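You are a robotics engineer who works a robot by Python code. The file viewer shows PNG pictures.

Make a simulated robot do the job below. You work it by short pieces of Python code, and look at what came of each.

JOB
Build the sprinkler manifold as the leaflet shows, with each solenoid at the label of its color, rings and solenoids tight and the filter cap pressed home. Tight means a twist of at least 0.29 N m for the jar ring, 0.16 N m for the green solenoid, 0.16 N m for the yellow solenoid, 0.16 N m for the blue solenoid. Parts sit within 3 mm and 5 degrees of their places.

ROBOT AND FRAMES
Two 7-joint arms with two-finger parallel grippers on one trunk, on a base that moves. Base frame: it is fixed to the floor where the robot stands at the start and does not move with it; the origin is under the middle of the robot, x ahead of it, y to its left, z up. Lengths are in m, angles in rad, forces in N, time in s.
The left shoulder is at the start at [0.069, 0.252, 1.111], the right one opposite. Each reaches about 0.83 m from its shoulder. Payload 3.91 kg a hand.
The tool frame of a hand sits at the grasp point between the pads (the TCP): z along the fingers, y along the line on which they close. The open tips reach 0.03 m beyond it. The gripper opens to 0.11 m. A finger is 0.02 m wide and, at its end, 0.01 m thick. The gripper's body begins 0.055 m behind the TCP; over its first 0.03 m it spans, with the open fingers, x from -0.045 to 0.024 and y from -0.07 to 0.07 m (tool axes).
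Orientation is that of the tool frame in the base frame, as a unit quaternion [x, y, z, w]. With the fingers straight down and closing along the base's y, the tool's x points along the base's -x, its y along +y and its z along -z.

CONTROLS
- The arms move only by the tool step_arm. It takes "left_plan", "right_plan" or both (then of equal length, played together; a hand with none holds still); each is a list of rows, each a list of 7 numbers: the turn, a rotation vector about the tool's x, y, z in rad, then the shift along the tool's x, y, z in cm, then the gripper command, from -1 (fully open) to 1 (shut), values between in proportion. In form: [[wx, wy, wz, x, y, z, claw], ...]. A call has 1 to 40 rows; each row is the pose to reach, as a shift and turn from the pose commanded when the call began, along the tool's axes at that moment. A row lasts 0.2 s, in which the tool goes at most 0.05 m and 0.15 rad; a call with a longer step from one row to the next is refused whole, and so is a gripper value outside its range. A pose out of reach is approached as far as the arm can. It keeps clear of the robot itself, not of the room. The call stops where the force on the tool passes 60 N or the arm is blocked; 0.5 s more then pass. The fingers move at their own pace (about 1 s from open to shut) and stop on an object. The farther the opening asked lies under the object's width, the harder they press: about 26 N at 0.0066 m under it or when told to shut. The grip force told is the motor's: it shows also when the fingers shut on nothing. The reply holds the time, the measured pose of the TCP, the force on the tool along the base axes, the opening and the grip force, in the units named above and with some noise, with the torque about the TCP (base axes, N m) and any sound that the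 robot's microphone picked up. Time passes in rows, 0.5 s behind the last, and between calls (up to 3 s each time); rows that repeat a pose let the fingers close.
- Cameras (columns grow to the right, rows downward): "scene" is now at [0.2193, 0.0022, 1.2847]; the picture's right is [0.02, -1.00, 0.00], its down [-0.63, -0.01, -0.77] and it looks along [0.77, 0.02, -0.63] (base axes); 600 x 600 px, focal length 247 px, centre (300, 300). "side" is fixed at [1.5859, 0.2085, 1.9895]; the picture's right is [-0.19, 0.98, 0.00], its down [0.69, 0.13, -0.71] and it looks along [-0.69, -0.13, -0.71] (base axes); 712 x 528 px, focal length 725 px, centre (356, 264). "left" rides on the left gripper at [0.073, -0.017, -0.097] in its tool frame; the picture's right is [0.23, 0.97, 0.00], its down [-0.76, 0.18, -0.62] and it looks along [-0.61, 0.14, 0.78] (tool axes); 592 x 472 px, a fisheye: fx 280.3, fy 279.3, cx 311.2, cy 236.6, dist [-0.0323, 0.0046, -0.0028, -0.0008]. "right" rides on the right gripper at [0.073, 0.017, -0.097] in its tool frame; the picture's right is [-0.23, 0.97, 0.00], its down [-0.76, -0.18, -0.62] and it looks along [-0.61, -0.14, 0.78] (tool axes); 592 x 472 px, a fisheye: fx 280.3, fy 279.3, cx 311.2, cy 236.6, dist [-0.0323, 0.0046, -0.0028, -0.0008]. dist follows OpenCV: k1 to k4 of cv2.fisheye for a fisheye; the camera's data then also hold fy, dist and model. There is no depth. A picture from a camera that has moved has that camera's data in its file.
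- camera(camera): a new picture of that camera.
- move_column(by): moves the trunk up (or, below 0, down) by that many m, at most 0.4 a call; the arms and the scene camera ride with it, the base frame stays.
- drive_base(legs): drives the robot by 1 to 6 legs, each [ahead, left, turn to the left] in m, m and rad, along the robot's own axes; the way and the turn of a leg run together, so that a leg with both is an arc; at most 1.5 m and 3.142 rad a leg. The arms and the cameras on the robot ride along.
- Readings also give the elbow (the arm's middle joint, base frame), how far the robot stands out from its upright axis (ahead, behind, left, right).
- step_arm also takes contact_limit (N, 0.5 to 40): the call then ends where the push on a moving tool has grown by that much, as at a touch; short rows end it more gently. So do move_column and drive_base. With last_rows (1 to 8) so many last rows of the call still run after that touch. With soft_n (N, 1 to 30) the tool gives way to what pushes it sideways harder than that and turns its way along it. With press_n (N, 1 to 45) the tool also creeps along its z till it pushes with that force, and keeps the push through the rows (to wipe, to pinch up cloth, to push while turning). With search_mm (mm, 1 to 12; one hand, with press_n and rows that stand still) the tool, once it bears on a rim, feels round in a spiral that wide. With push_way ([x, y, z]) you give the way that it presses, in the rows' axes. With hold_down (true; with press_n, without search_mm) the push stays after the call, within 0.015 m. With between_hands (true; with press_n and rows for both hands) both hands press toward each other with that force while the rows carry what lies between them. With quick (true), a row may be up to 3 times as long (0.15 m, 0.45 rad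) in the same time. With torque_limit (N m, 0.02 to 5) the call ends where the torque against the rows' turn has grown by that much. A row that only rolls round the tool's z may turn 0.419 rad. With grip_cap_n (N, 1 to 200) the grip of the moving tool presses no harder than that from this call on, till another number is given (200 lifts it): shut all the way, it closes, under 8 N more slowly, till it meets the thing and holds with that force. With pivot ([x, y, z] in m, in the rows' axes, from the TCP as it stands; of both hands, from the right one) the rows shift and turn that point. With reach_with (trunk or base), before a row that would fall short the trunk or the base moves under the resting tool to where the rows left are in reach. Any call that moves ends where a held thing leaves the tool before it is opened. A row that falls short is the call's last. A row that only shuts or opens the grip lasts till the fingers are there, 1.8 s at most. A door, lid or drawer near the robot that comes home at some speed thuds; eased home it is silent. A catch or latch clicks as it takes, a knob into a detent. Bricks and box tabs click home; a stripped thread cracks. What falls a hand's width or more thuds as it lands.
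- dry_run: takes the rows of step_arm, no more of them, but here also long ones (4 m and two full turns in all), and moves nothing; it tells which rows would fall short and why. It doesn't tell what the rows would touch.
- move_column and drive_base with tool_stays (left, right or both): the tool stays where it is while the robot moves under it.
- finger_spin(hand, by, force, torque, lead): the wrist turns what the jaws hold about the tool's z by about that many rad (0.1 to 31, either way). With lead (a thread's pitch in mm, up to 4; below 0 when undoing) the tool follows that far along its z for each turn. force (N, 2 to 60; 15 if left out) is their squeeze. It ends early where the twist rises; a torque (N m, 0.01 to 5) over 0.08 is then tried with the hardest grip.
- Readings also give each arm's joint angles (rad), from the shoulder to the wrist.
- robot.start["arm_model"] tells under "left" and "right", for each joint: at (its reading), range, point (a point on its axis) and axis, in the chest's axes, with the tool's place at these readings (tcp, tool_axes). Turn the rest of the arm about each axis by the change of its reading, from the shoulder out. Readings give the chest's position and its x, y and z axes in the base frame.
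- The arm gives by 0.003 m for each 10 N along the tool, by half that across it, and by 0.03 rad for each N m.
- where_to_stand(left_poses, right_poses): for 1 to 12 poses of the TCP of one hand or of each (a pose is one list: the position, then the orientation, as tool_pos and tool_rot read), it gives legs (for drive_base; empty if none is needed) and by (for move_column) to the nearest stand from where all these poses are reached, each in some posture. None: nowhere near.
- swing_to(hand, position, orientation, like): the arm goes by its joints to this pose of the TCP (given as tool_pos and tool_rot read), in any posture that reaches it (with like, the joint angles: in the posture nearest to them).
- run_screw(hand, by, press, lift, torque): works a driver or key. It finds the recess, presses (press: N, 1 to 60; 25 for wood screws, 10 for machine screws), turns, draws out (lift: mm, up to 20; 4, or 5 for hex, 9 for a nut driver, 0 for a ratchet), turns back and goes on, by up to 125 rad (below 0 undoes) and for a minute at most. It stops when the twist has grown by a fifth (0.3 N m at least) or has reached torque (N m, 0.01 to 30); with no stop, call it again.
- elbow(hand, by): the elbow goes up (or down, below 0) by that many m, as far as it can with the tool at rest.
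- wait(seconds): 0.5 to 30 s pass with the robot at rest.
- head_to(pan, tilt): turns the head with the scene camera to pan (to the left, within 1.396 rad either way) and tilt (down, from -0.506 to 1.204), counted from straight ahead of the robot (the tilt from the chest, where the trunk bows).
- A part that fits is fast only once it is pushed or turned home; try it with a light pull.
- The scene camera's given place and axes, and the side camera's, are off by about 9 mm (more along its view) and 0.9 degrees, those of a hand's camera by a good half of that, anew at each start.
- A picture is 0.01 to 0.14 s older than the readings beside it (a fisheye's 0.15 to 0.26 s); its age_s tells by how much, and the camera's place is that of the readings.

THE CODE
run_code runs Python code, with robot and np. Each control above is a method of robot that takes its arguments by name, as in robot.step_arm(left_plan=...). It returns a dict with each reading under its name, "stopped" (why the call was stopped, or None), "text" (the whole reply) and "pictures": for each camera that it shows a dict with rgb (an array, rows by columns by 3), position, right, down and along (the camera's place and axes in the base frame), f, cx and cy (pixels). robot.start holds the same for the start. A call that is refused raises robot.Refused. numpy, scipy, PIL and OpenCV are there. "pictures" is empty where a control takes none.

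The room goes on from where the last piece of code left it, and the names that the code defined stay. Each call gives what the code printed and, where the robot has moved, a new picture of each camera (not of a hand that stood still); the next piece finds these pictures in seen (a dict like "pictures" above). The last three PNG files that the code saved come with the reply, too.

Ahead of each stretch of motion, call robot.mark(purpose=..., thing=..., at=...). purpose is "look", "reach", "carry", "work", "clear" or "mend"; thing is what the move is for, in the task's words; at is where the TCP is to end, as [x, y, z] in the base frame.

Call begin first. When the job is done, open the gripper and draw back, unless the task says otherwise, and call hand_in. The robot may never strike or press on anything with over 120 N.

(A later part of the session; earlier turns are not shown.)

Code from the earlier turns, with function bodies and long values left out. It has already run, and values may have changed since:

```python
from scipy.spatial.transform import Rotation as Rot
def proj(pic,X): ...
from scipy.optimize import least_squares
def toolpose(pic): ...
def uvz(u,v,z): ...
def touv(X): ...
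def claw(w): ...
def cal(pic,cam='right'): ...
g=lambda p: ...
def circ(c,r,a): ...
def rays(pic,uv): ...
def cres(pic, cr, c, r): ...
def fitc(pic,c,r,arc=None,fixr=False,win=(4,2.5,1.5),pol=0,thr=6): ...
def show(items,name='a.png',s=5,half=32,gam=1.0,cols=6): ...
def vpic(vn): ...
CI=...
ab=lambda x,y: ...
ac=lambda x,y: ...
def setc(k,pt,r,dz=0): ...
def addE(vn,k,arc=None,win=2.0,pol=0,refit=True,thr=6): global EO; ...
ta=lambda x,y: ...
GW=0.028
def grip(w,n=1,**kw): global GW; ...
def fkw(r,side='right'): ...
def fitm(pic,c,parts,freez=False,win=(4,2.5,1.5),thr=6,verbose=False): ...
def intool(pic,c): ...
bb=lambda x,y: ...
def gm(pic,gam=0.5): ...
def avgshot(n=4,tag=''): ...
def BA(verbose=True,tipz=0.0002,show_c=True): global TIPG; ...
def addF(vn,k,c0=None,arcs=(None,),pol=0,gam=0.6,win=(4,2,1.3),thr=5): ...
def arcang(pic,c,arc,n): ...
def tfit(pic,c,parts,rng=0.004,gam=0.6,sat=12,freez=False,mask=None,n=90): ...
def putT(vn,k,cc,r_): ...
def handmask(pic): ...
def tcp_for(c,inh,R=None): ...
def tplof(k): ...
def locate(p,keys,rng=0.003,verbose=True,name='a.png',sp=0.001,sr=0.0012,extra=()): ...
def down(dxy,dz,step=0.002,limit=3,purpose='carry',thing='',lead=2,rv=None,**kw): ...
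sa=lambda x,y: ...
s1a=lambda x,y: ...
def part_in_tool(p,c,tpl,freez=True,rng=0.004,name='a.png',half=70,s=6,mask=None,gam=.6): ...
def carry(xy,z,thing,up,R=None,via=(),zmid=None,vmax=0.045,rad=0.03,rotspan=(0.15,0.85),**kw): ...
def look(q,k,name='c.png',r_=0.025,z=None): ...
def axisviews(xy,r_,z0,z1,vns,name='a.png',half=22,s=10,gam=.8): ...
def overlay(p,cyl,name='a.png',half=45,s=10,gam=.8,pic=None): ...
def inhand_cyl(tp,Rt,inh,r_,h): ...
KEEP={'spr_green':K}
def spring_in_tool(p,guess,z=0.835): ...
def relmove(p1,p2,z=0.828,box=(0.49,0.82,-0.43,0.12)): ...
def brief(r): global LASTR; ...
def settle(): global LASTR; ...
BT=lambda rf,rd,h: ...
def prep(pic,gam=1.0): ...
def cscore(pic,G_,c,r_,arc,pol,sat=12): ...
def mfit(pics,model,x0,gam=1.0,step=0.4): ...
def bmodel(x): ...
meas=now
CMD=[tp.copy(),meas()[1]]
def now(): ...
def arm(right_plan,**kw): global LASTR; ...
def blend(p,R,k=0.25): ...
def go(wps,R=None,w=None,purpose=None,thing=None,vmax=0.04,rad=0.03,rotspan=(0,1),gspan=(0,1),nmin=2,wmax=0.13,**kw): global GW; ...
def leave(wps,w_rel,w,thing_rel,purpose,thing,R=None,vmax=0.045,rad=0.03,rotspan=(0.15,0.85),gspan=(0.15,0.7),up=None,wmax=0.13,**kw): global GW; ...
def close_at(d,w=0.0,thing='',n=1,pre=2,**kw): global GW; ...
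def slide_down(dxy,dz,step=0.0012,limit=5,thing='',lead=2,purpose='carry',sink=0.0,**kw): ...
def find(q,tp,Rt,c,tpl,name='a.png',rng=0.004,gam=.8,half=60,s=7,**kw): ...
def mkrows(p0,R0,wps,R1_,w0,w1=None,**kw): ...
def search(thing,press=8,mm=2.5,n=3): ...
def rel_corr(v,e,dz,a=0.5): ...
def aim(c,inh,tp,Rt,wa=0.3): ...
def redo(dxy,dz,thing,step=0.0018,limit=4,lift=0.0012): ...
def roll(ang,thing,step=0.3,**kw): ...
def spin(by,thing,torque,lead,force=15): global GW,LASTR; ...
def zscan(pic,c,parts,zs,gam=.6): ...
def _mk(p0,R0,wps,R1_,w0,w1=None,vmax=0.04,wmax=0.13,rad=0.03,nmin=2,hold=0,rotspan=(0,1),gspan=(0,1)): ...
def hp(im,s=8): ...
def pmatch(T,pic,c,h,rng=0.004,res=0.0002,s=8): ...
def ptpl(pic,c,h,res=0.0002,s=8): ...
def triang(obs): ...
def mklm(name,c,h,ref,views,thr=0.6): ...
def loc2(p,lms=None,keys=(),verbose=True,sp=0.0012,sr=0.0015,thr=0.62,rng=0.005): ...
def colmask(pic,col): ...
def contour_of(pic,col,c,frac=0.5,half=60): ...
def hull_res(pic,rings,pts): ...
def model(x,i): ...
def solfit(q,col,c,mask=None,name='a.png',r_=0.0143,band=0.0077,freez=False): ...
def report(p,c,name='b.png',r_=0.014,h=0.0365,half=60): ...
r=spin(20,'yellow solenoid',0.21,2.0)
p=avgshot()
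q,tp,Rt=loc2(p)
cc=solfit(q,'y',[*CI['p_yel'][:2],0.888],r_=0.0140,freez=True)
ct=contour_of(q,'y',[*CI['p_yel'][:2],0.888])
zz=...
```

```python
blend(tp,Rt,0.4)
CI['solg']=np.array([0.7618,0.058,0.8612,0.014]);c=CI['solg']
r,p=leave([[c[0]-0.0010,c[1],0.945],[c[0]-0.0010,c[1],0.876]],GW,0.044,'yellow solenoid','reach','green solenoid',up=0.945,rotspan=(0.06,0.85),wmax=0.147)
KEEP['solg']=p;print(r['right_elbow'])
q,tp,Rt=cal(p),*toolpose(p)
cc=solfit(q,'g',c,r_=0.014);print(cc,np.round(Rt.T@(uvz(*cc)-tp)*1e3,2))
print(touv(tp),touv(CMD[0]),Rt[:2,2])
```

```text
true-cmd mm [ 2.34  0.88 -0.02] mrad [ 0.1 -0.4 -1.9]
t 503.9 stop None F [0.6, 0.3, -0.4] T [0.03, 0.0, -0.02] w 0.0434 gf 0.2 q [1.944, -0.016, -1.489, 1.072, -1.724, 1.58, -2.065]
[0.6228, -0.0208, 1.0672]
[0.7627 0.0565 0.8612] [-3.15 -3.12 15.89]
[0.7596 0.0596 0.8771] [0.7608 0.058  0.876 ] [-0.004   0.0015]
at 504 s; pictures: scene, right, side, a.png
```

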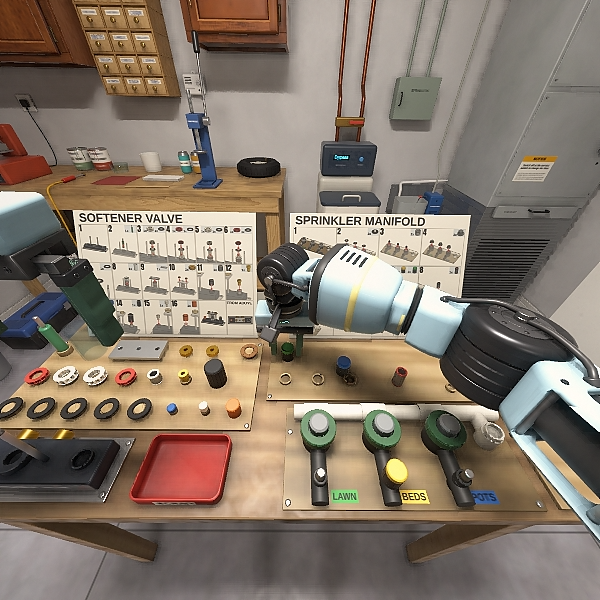

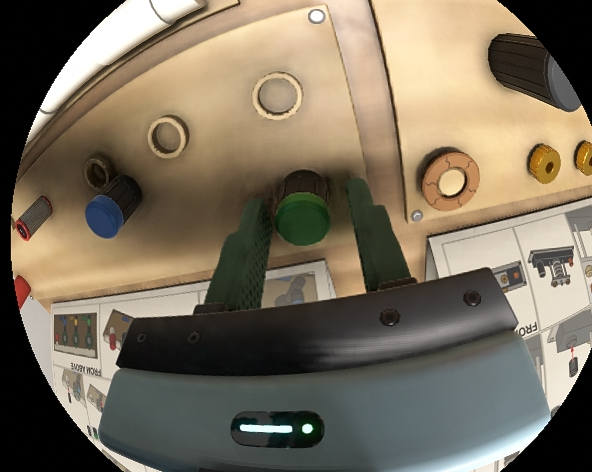

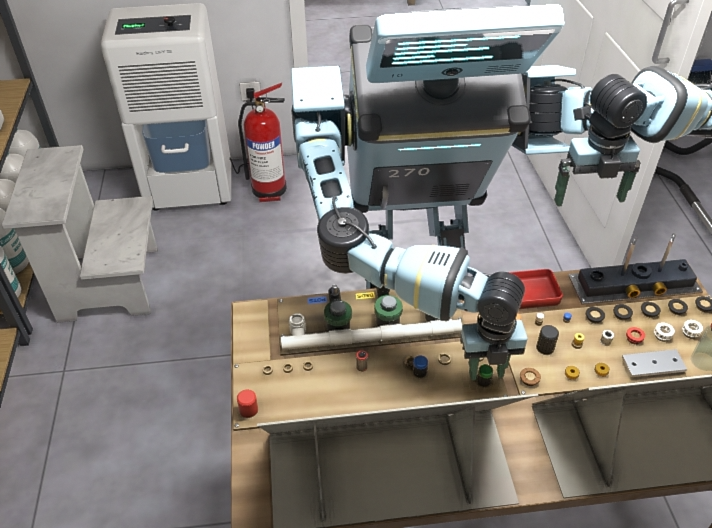

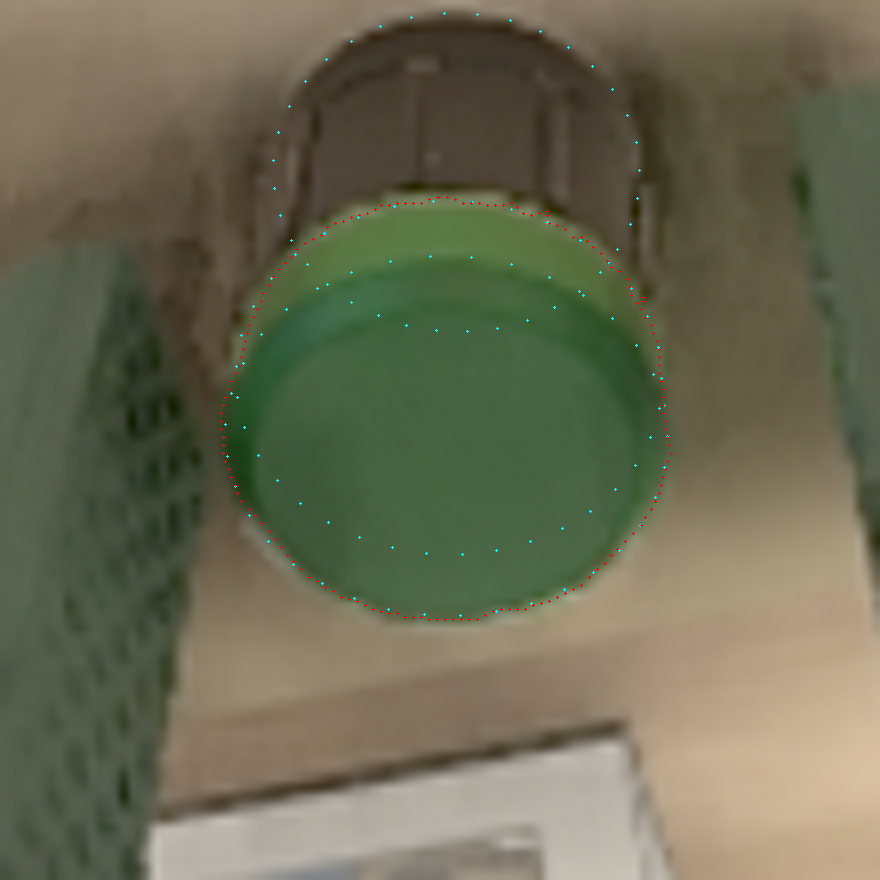

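```python
r,G=close_at([-0.0023,-0.0024,0.0005],0.0,'green solenoid',pre=1)
q,tp,Rt=cal(G),*toolpose(G)
cc=solfit(q,'g',c,r_=0.0140);vv=Rt.T@(uvz(*cc)-tp);print(cc,np.round(vv*1e3,2))
print(touv(tp),touv(CMD[0]),Rt[:2,2])
```

```text
t 505.3 stop None F [-0.1, -0.5, 0.3] T [-0.02, 0.02, -0.02] w 0.027 gf 25.9 q [1.944, -0.014, -1.489, 1.061, -1.723, 1.578, -2.07]
[0.761  0.0561 0.8612] [ 0.76 -0.99 14.56]
[0.7618 0.0571 0.8758] [0.7631 0.0556 0.8755] [-0.0033  0.002 ]
at 505 s; pictures: scene, right, side, a.png
```

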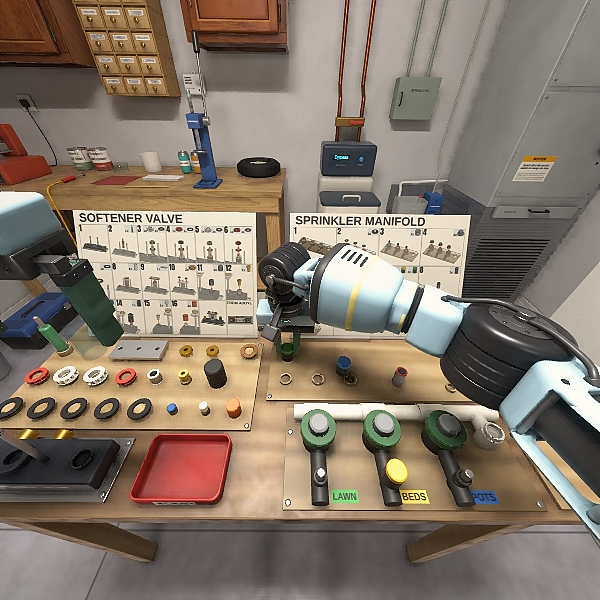

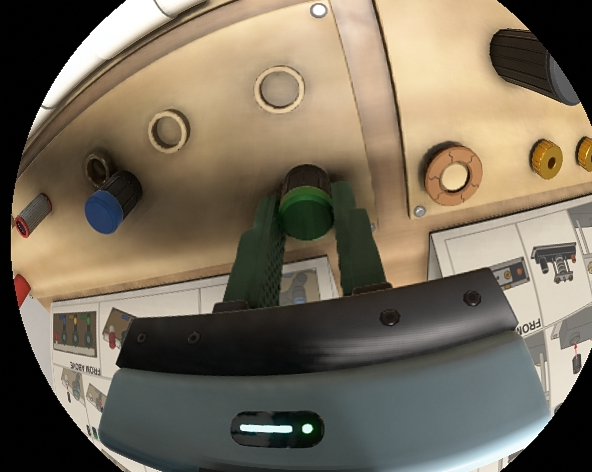

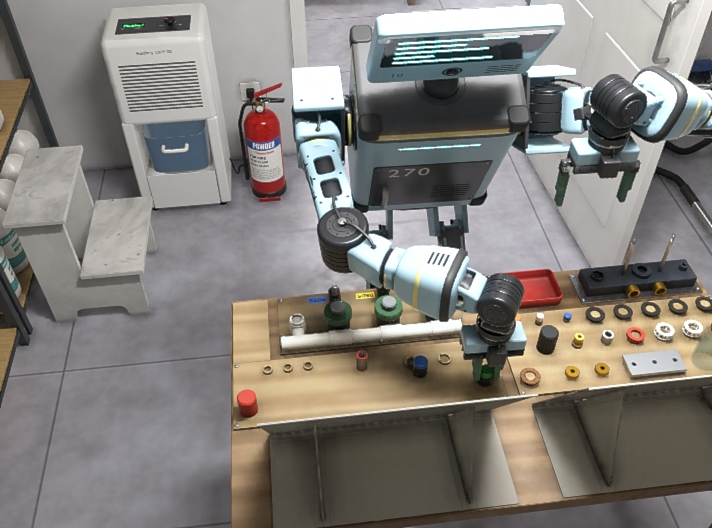

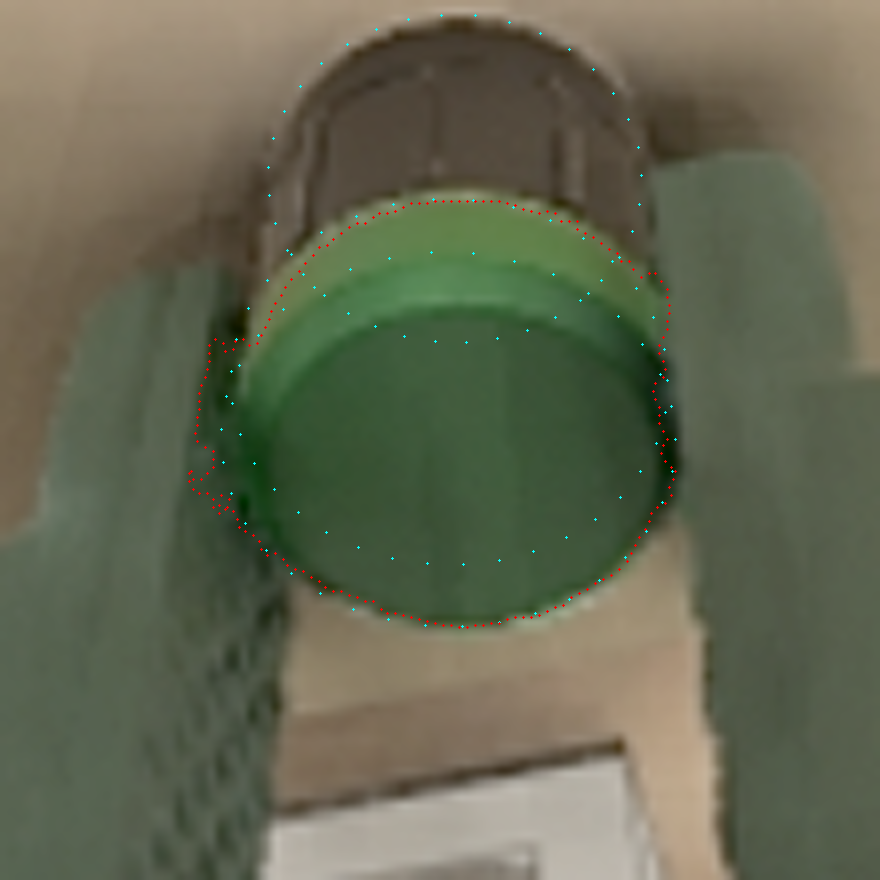

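```python
inh=np.array([0.0008,-0.0004,0.0509])
c=CI['p_green'];xy=tcp_for(c,inh)+[0.0005,0.0002]
r,p=carry(xy,0.8835+inh[2],'green solenoid',up=0.968,rad=0.025)
KEEP['sol_green']=p
q,tp,Rt=report(p,c)
```

```text
t 508.1 stop None F [-0.1, 0.2, -0.9] T [-0.01, 0.02, 0.03] w 0.027 gf 26.4 q [2.026, 0.323, -1.47, 2.192, -1.56, 1.663, -1.274]
  loc2: tool shift mm [ 0.97  0.04 -1.15] rot [-0.1  0.3 -2.9] [('LAWN', 0.91, [0.1, 0.1]), ('BEDS', 0.91, [0.1, 0.1]), ('POTS', 0.63, [0.0, 0.1]), ('scr5', 0.89, [-0.1, -0.1]), ('scr1', 0.84, [-0.0, -0.1]), ('scr2', 0.63, [-0.0, 0.0])]
[ 0.5241 -0.0093  0.9339] [ 0.5243 -0.008   0.9344] bottom-target [ 0.12 -0.95 22.5 ] cmd [ 0.5   0.2  23.04] tilt [-0.0039  0.0018]
at 509 s; pictures: scene, right, side, b.png
```

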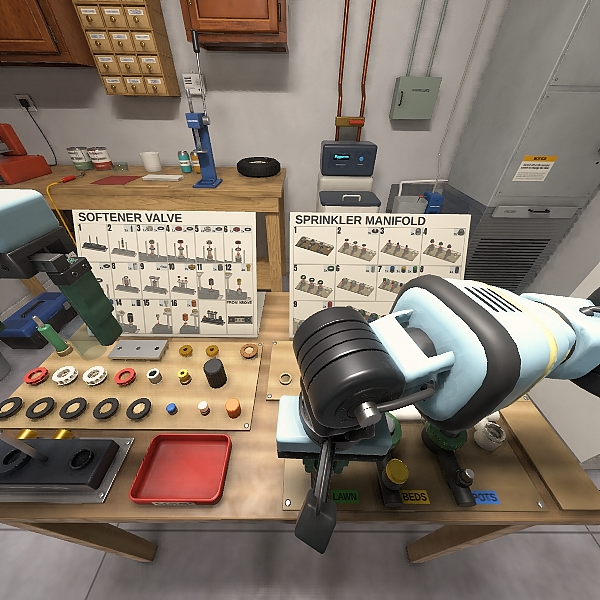

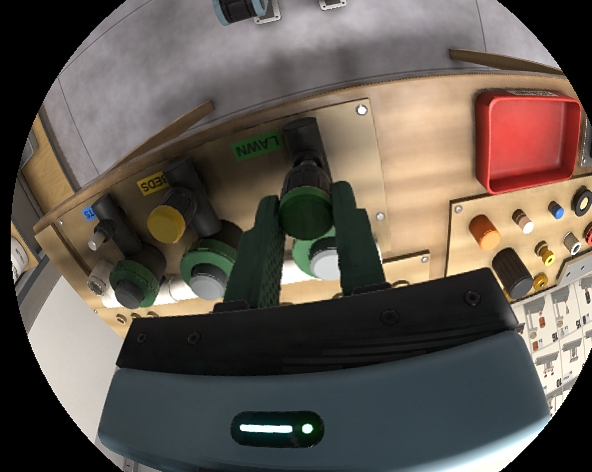

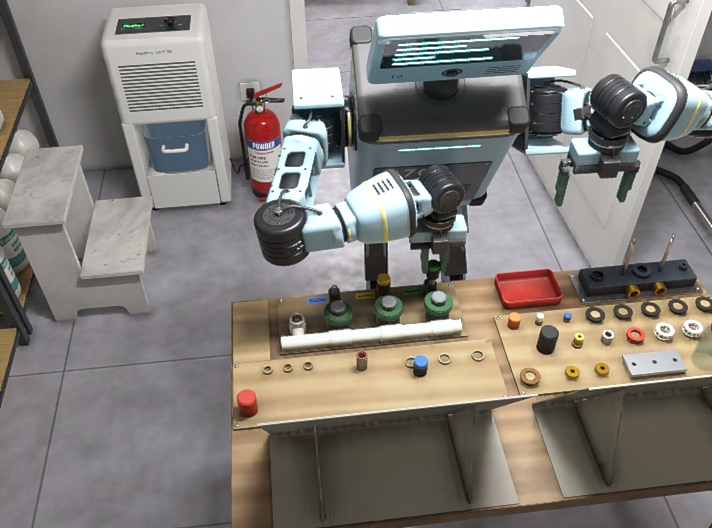

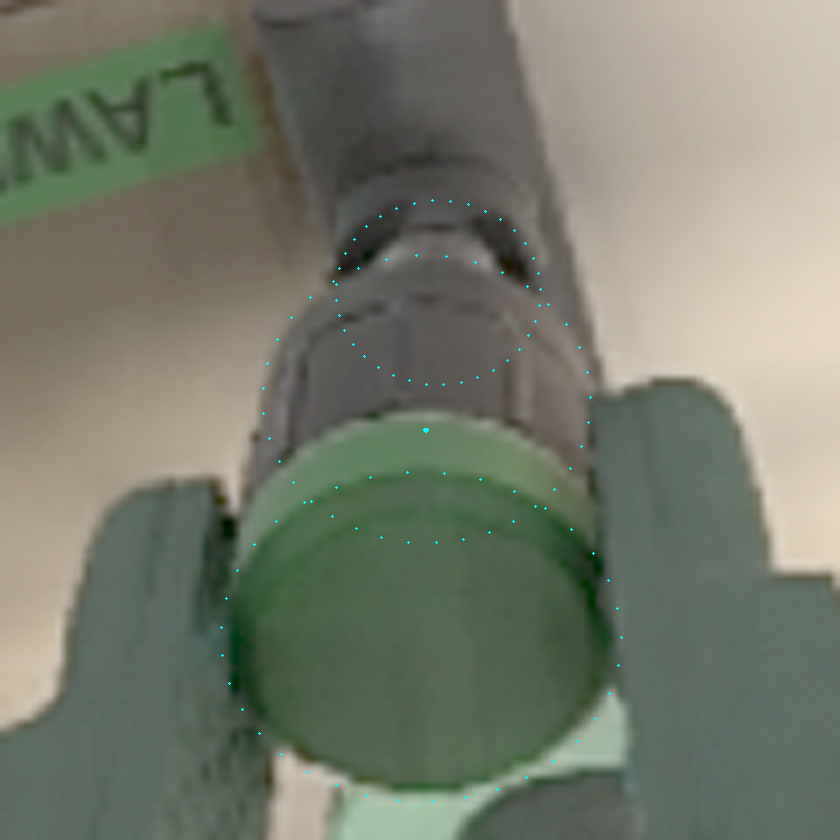

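```python
r,p=slide_down([0.0002,0.0008],0.0300,step=0.002,limit=6,thing='green solenoid',lead=1,sink=0.003)
q,tp,Rt=report(p,c)
```

```text
t 511.8 stop stopped in row 14 (right hand): the force on the tool changed by as mu F [0.6, 0.9, 0.6] T [0.02, -0.01, 0.0] w 0.027 gf 25.6 q [1.99, 0.318, -1.51, 2.187, -1.62, 1.642, -1.278]
  loc2: tool shift mm [ 1.58 -0.8  -0.93] rot [-0.2  0.  -1.4] [('LAWN', 0.95, [0.1, 0.2]), ('BEDS', 0.93, [0.0, 0.1]), ('scr5', 0.89, [-0.0, -0.1]), ('scr1', 0.8, [-0.1, -0.2])]
[ 0.5243 -0.0065  0.9122] [ 0.5245 -0.0072  0.9125] bottom-target [0.42 1.75 0.81] cmd [0.7  1.   1.18] tilt [-0.0026  0.0009]
at 512 s; pictures: scene, right, side, b.png
```

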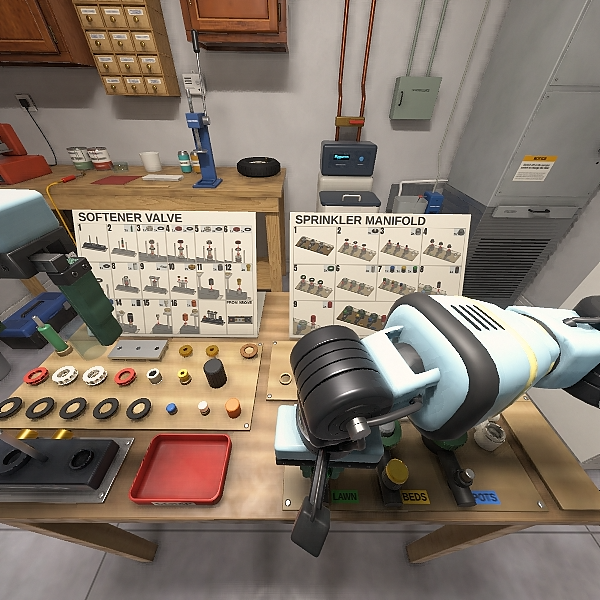

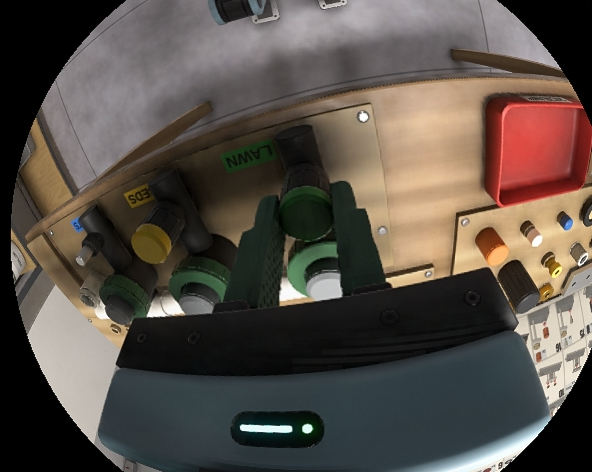

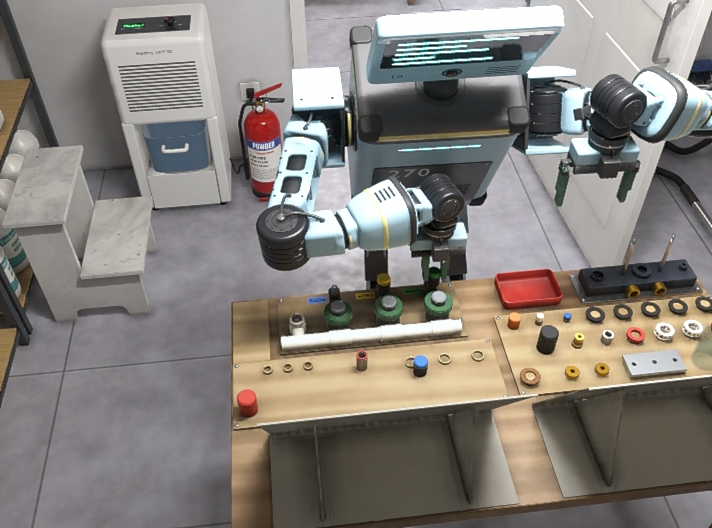

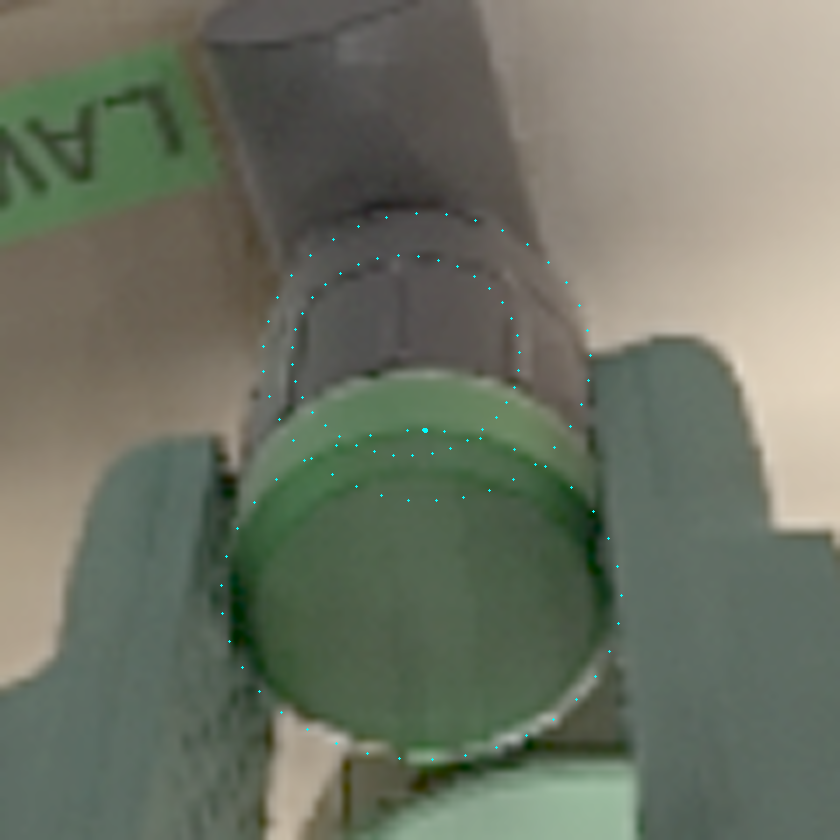

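```python
def slide_in(dxy,thing,press=5,n=4,still=3):
    p0,R0=now();ds=[uvz(dxy[0]*i/n,dxy[1]*i/n,0) for i in range(1,n+1)]+[uvz(dxy[0],dxy[1],0)]*still
    rows=[[0,0,0,*map(float,R0.T@d*100),claw(GW)] for d in ds]
    robot.mark(purpose='carry',thing=thing,at=[float(x) for x in p0+ds[-1]-[0,0,0.004]])
    r=arm(rows,press_n=press);brief(r);print(r.get('right_mean force'));return r,avgshot()
r,p=slide_in([0.0,-0.0017],'green solenoid')
q,tp,Rt=report(p,c)
```

```text
t 513.7 stop None F [0.1, -1.2, 0.0] T [0.02, -0.01, 0.01] w 0.027 gf 26.4 q [1.986, 0.323, -1.511, 2.19, -1.623, 1.642, -1.279]
[-0.14, 0.77, 2.23]
  loc2: tool shift mm [ 1.06 -1.17 -0.19] rot [-0.1 -0.3 -0.9] [('LAWN', 0.94, [0.0, 0.1]), ('BEDS', 0.93, [-0.0, 0.1]), ('scr5', 0.9, [0.1, -0.1]), ('scr1', 0.75, [-0.1, -0.1])]
[ 0.5244 -0.0088  0.9107] [ 0.5238 -0.008   0.911 ] bottom-target [ 0.41 -0.53 -0.68] cmd [-0.14  0.32 -0.32] tilt [-0.003  0.001]
at 514 s; pictures: scene, side, b.png
```

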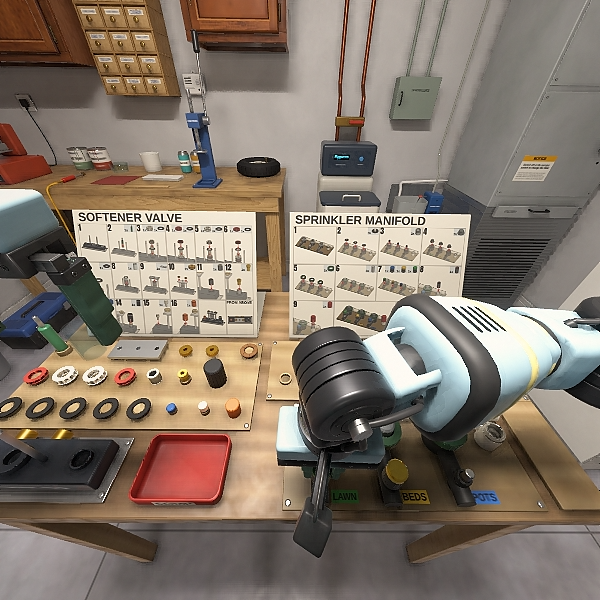

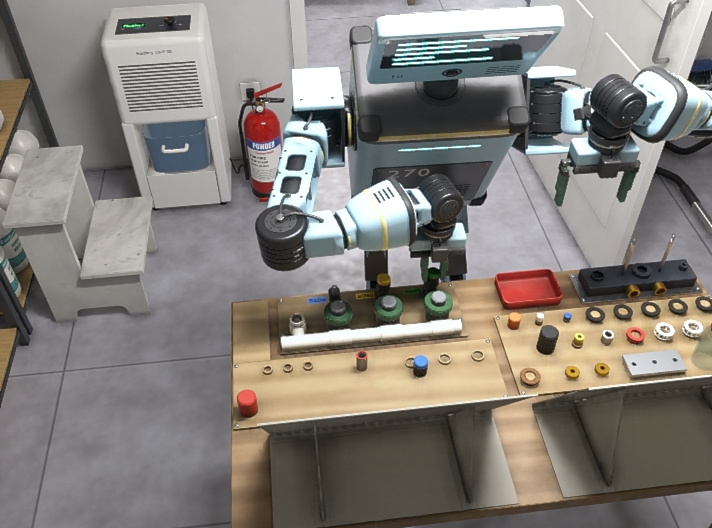

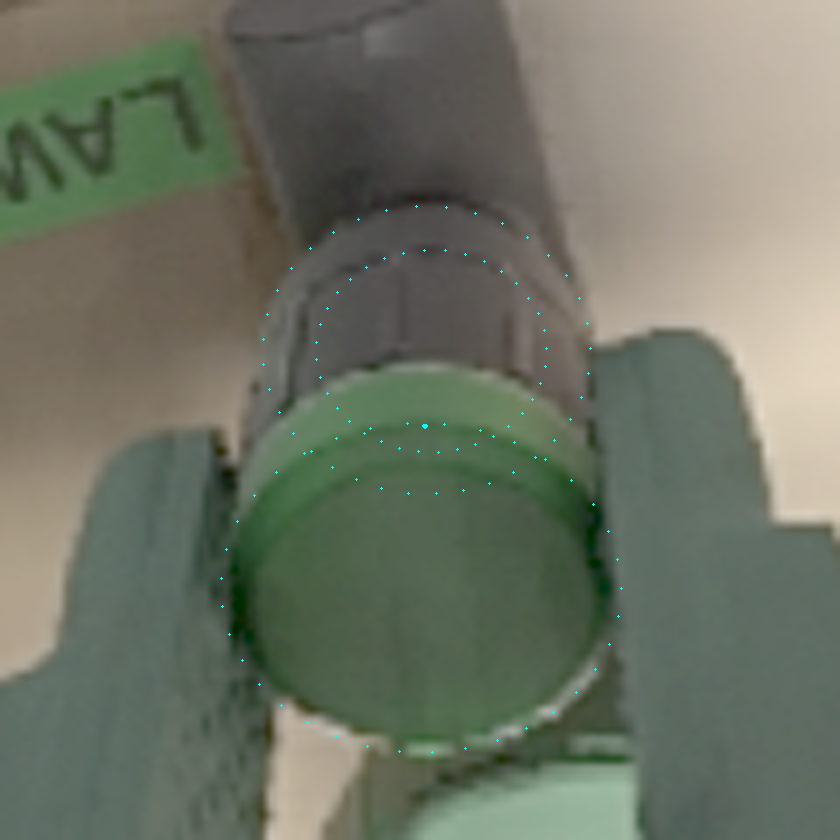

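```python
def roll2(ang,thing,e,step=0.34,lead_rows=1,wend=0.3,**kw):
    n=int(np.ceil(abs(ang)/step));e=np.array([e[0],e[1],0.]);rows=[[0,0,0,0,0,0,claw(GW)]]*lead_rows
    for i in range(1,n+1):
        a=ang*i/n;w=1-(1-wend)*max(0,(i-(n-3))/3);s=e-w*Rot.from_rotvec([0,0,a]).apply(e)
        rows.append([0,0,float(a),float(s[0]*100),float(s[1]*100),0,claw(GW)])
    t_=robot.dry_run(right_plan=rows)['text']
    if 'every row is in reach' not in t_: print('DRY:',t_);raise RuntimeError('dry')
    p0,R0=meas();robot.mark(purpose='work',thing=thing,at=[float(x) for x in p0])
    r=arm(rows,**kw);brief(r);p1,R1_=meas();print('   moved',np.round(touv(p1-p0)*1e3,2),'at',touv(p1),'tilt',np.round(R1_[:2,2],4),r['stopped']);return r
r=roll2(4.0,'green solenoid',[0.0016,0],lead_rows=2,press_n=5,torque_limit=0.12)
```

```text
t 517.4 stop None F [-3.8, 1.1, 2.6] T [-0.06, -0.05, 0.04] w 0.027 gf 25.4 q [1.805, 0.295, -1.365, 2.197, -1.717, 1.82, 2.716]
   moved [-2.92  1.25 -3.16] at [ 0.5209 -0.0067  0.9079] tilt [-0.0003  0.0005] None
at 517 s; pictures: scene, right, side
```

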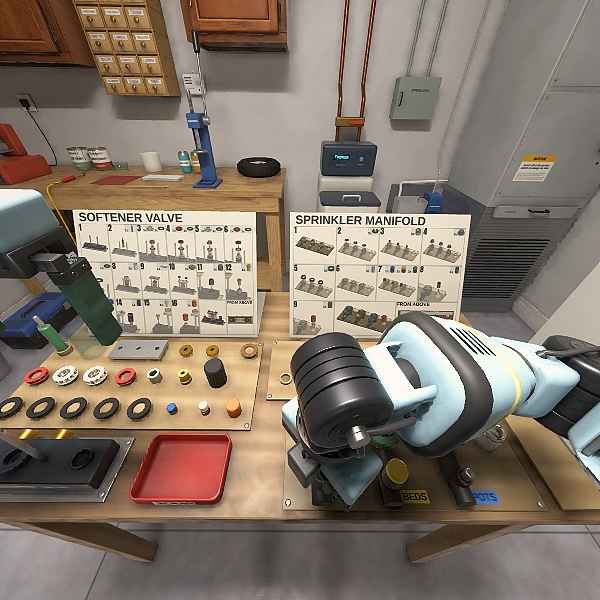

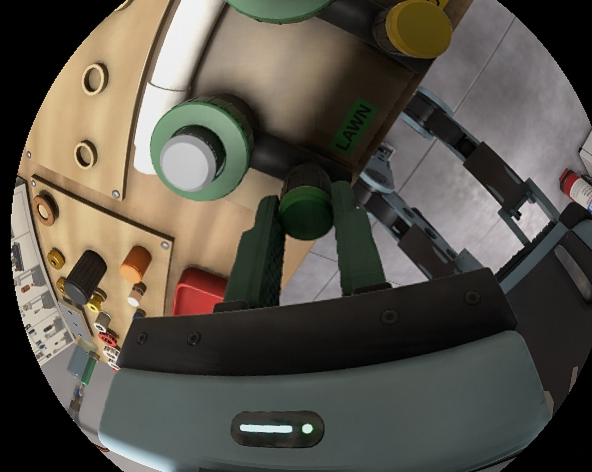

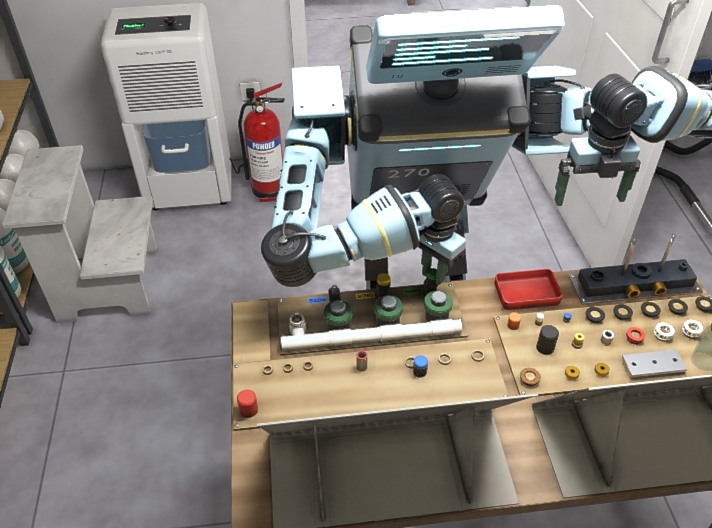

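```python
r=spin(20,'green solenoid',0.21,2.0)
p=avgshot();KEEP['sol_green_done']=p
q,tp,Rt=loc2(p)
def soltop(q,col,c):
    cc=solfit(q,col,[*c[:2],0.888],r_=0.0140,freez=True);print(cc,cc-c[:3])
    ct=contour_of(q,col,[*c[:2],0.888])
    zz=least_squares(lambda z:hull_res(q,[(np.r_[c[:2],z[0]],0.013),(np.r_[c[:2],z[0]-0.001],0.014),(np.r_[c[:2],z[0]-0.0077],0.014)],ct),[0.888],loss='cauchy',x_scale=1e-3).x;print('top z',zz)
soltop(q,'g',c)
```

```text
t 579.2 stop the twist at the wrist rose to the torque asked for F [0.0, 0.4, -0.2] T [0.0, 0.05, 0.0] w 0.042 gf 0.0 q [1.772, 0.297, -1.353, 2.196, -1.742, 1.841, 0.749]
    ['fingers rolled: 14.399', 'strokes: 7', 'stopped: the twist at the wrist rose to the torque asked for']
the twist at the wrist rose to the torque asked for
   moved [ 0.41 -1.05 -3.43] at [ 0.5213 -0.0078  0.9044] yaw -2.05 tilt [ 0.0016 -0.0001] elbow [0.6364, -0.125, 1.0148]
  loc2: tool shift mm [ 2.82 -1.04 -0.39] rot [ 0.2  0.5 -0. ] [('scr5', 0.88, [0.1, 0.0]), ('scr1', 0.82, [-0.0, -0.1])]
[ 0.5216 -0.0102  0.8864] [-0.0014 -0.0017  0.0259]
top z [0.8895]
at 579 s; pictures: scene, right, side, a.png
```

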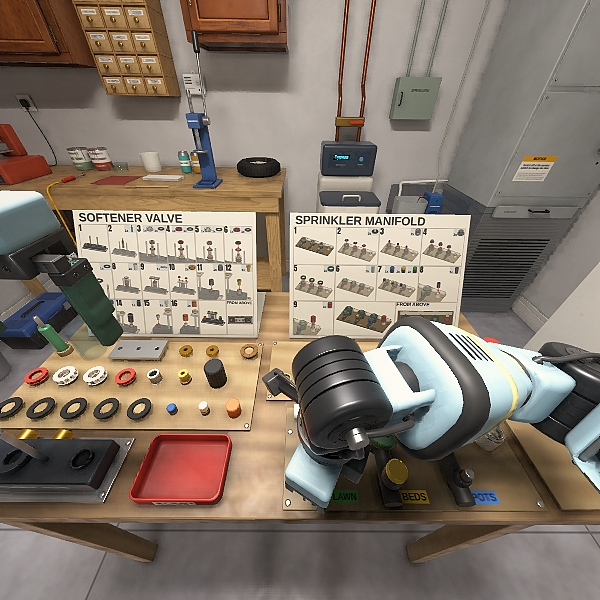

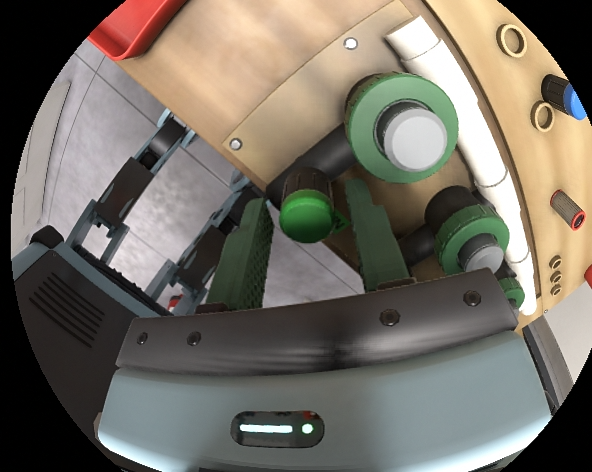

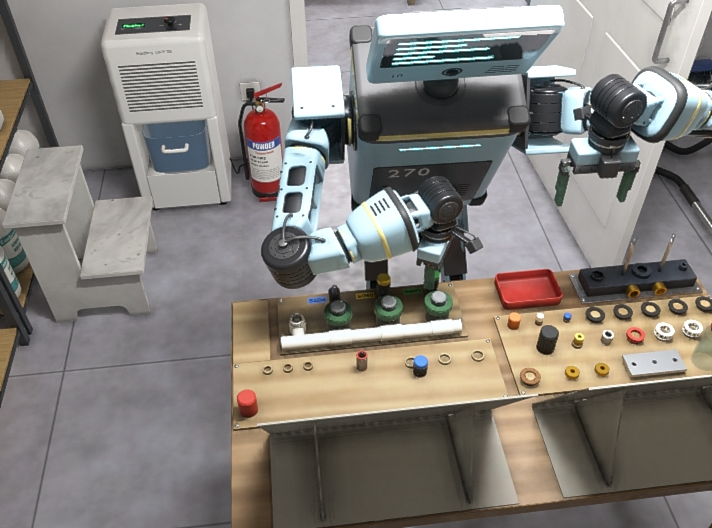

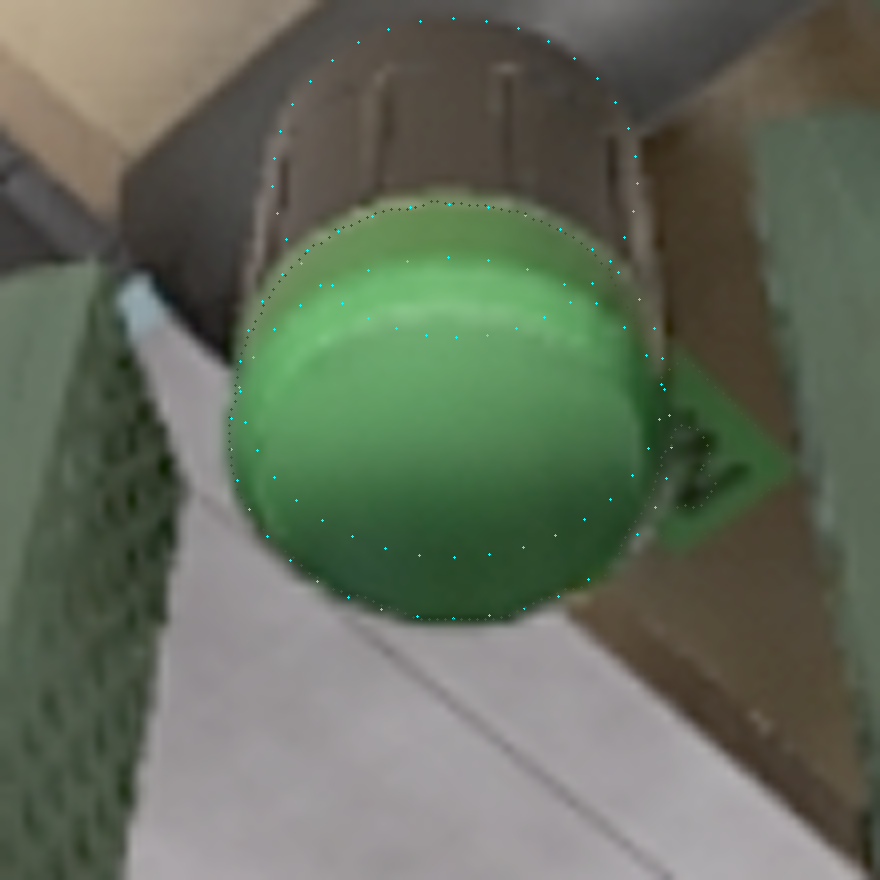

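```python
blend(tp,Rt,0.4)
CI['solb']=np.array([0.729,-0.0648,0.8612,0.014]);c=CI['solb']
r,p=leave([[c[0]-0.0008,c[1],0.945],[c[0]-0.0008,c[1],0.876]],GW,0.044,'green solenoid','reach','blue solenoid',up=0.945,rotspan=(0.06,0.85),wmax=0.147)
KEEP['solb']=p;print(r['right_elbow'])
q,tp,Rt=cal(p),*toolpose(p)
cc=solfit(q,'b',c,r_=0.014);print(cc,np.round(Rt.T@(uvz(*cc)-tp)*1e3,2))
print(touv(tp),touv(CMD[0]),Rt[:2,2])
```

```text
true-cmd mm [ 2.22 -0.19 -0.88] mrad [ 0.8  0.4 -3.3]
t 584.5 stop None F [-0.2, -0.2, -0.1] T [-0.02, 0.01, 0.04] w 0.0443 gf 0.0 q [1.937, 0.4, -1.496, 1.564, -1.703, 1.587, -1.981]
[0.6463, -0.153, 1.0676]
[ 0.7294 -0.0648  0.8612] [-2.94  0.28 16.17]
[ 0.7265 -0.0651  0.8774] [ 0.7282 -0.0648  0.876 ] [0.0019 0.0037]
at 585 s; pictures: scene, right, side, a.png
```

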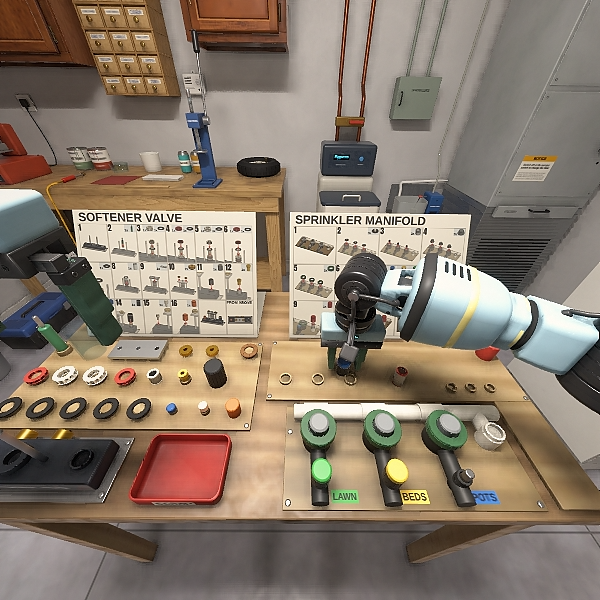

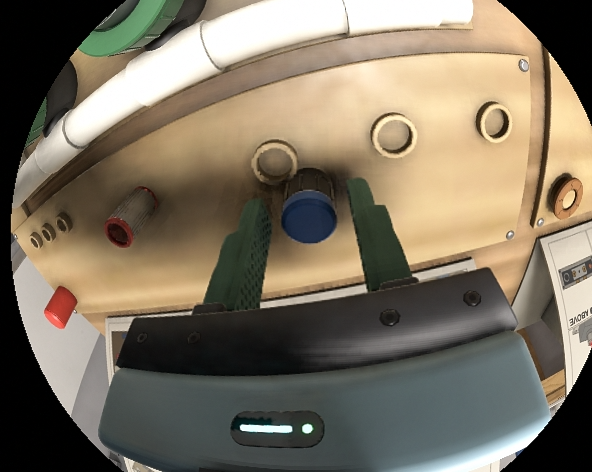

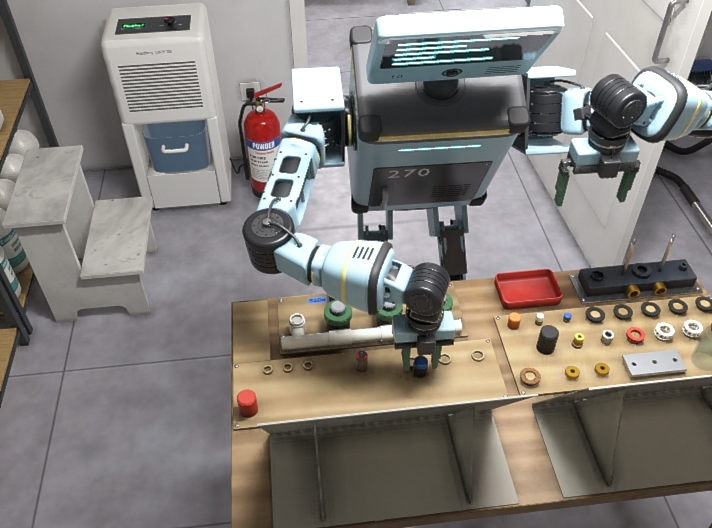

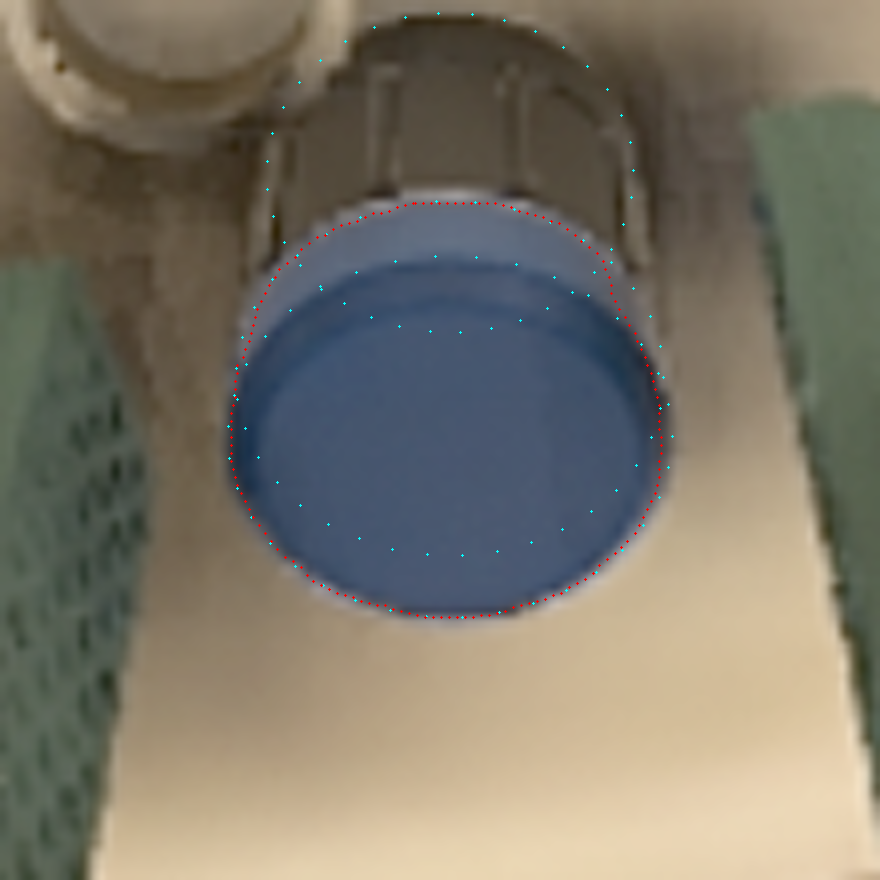

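```python
r,G=close_at([-0.0012,0.0004,0.0005],0.0,'blue solenoid',pre=1)
q,tp,Rt=cal(G),*toolpose(G)
cc=solfit(q,'b',c,r_=0.0140);vv=Rt.T@(uvz(*cc)-tp);print(cc,np.round(vv*1e3,2))
print(touv(tp),touv(CMD[0]),Rt[:2,2])
```

```text
t 585.7 stop None F [-0.3, 0.8, 0.4] T [0.0, -0.02, 0.01] w 0.0268 gf 26.0 q [1.936, 0.396, -1.496, 1.557, -1.705, 1.585, -1.984]
[ 0.7296 -0.0664  0.8612] [-2.23 -0.8  15.87]
[ 0.7274 -0.0656  0.8771] [ 0.7294 -0.0644  0.8755] [0.0021 0.0023]
at 586 s; pictures: scene, right, side, a.png
```

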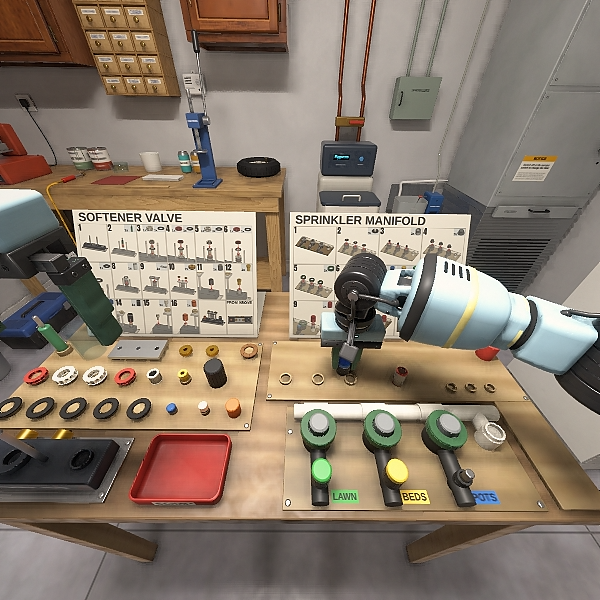

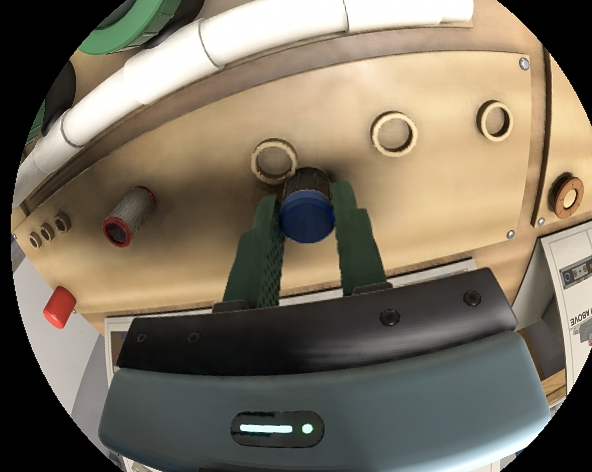

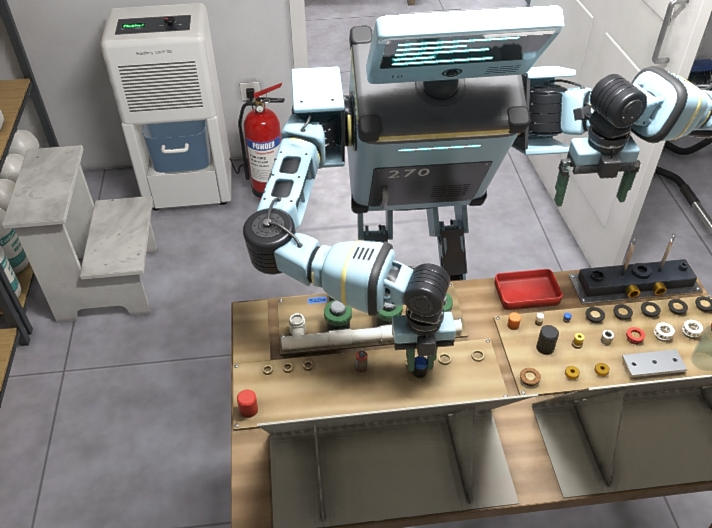

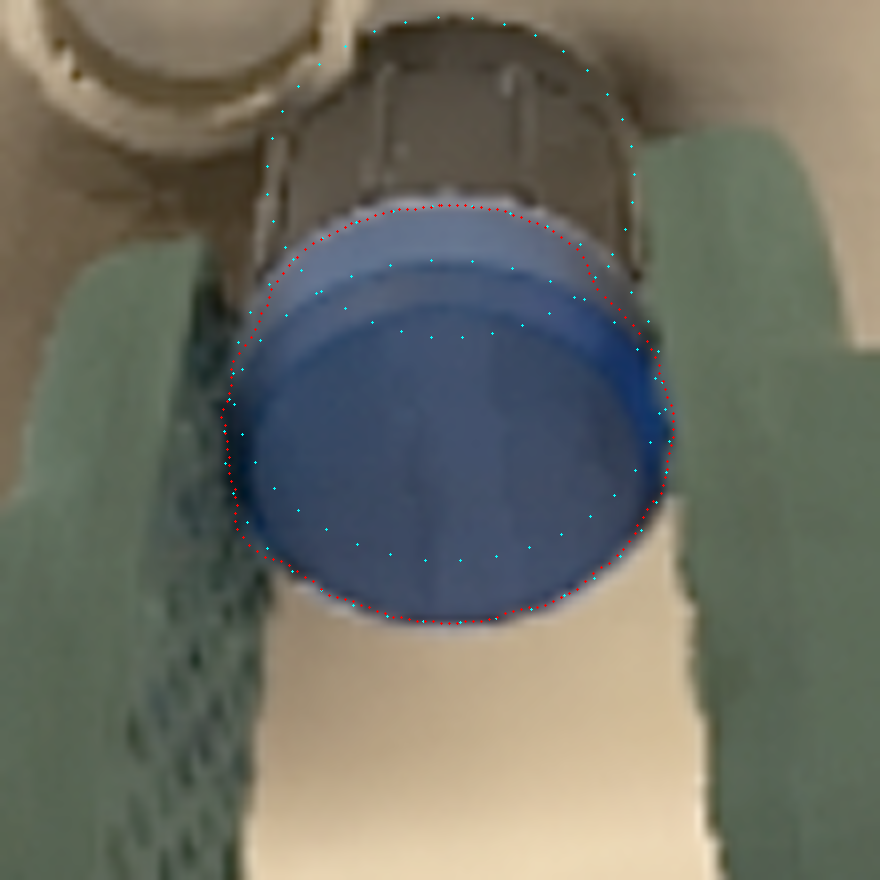

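```python
inh=np.array([-0.0019,-0.0004,0.0520])
c=CI['p_blue'];xy=tcp_for(c,inh)+[0.0004,0.0002]
r,p=carry(xy,0.8835+inh[2],'blue solenoid',up=0.968,rad=0.025)
KEEP['sol_blue']=p
q,tp,Rt=report(p,c)
```

```text
t 588.7 stop None F [0.4, -0.7, -0.9] T [-0.02, -0.01, 0.01] w 0.0268 gf 26.0 q [1.922, 1.08, -1.339, 2.47, -1.541, 1.684, -1.758]
  loc2: tool shift mm [ 1.33 -0.38 -0.49] rot [-0.3  0.5 -0.8] [('LAWN', 0.91, [-0.2, -0.0]), ('BEDS', 0.94, [-0.0, 0.1]), ('POTS', 0.95, [0.1, 0.1]), ('scr5', 0.7, [0.2, -0.1])]
[ 0.529  -0.2187  0.9361] [ 0.5281 -0.2178  0.9355] bottom-target [ 1.46 -0.64 23.53] cmd [ 0.4   0.2  22.94] tilt [0.0025 0.003 ]
at 589 s; pictures: scene, right, side, b.png
```

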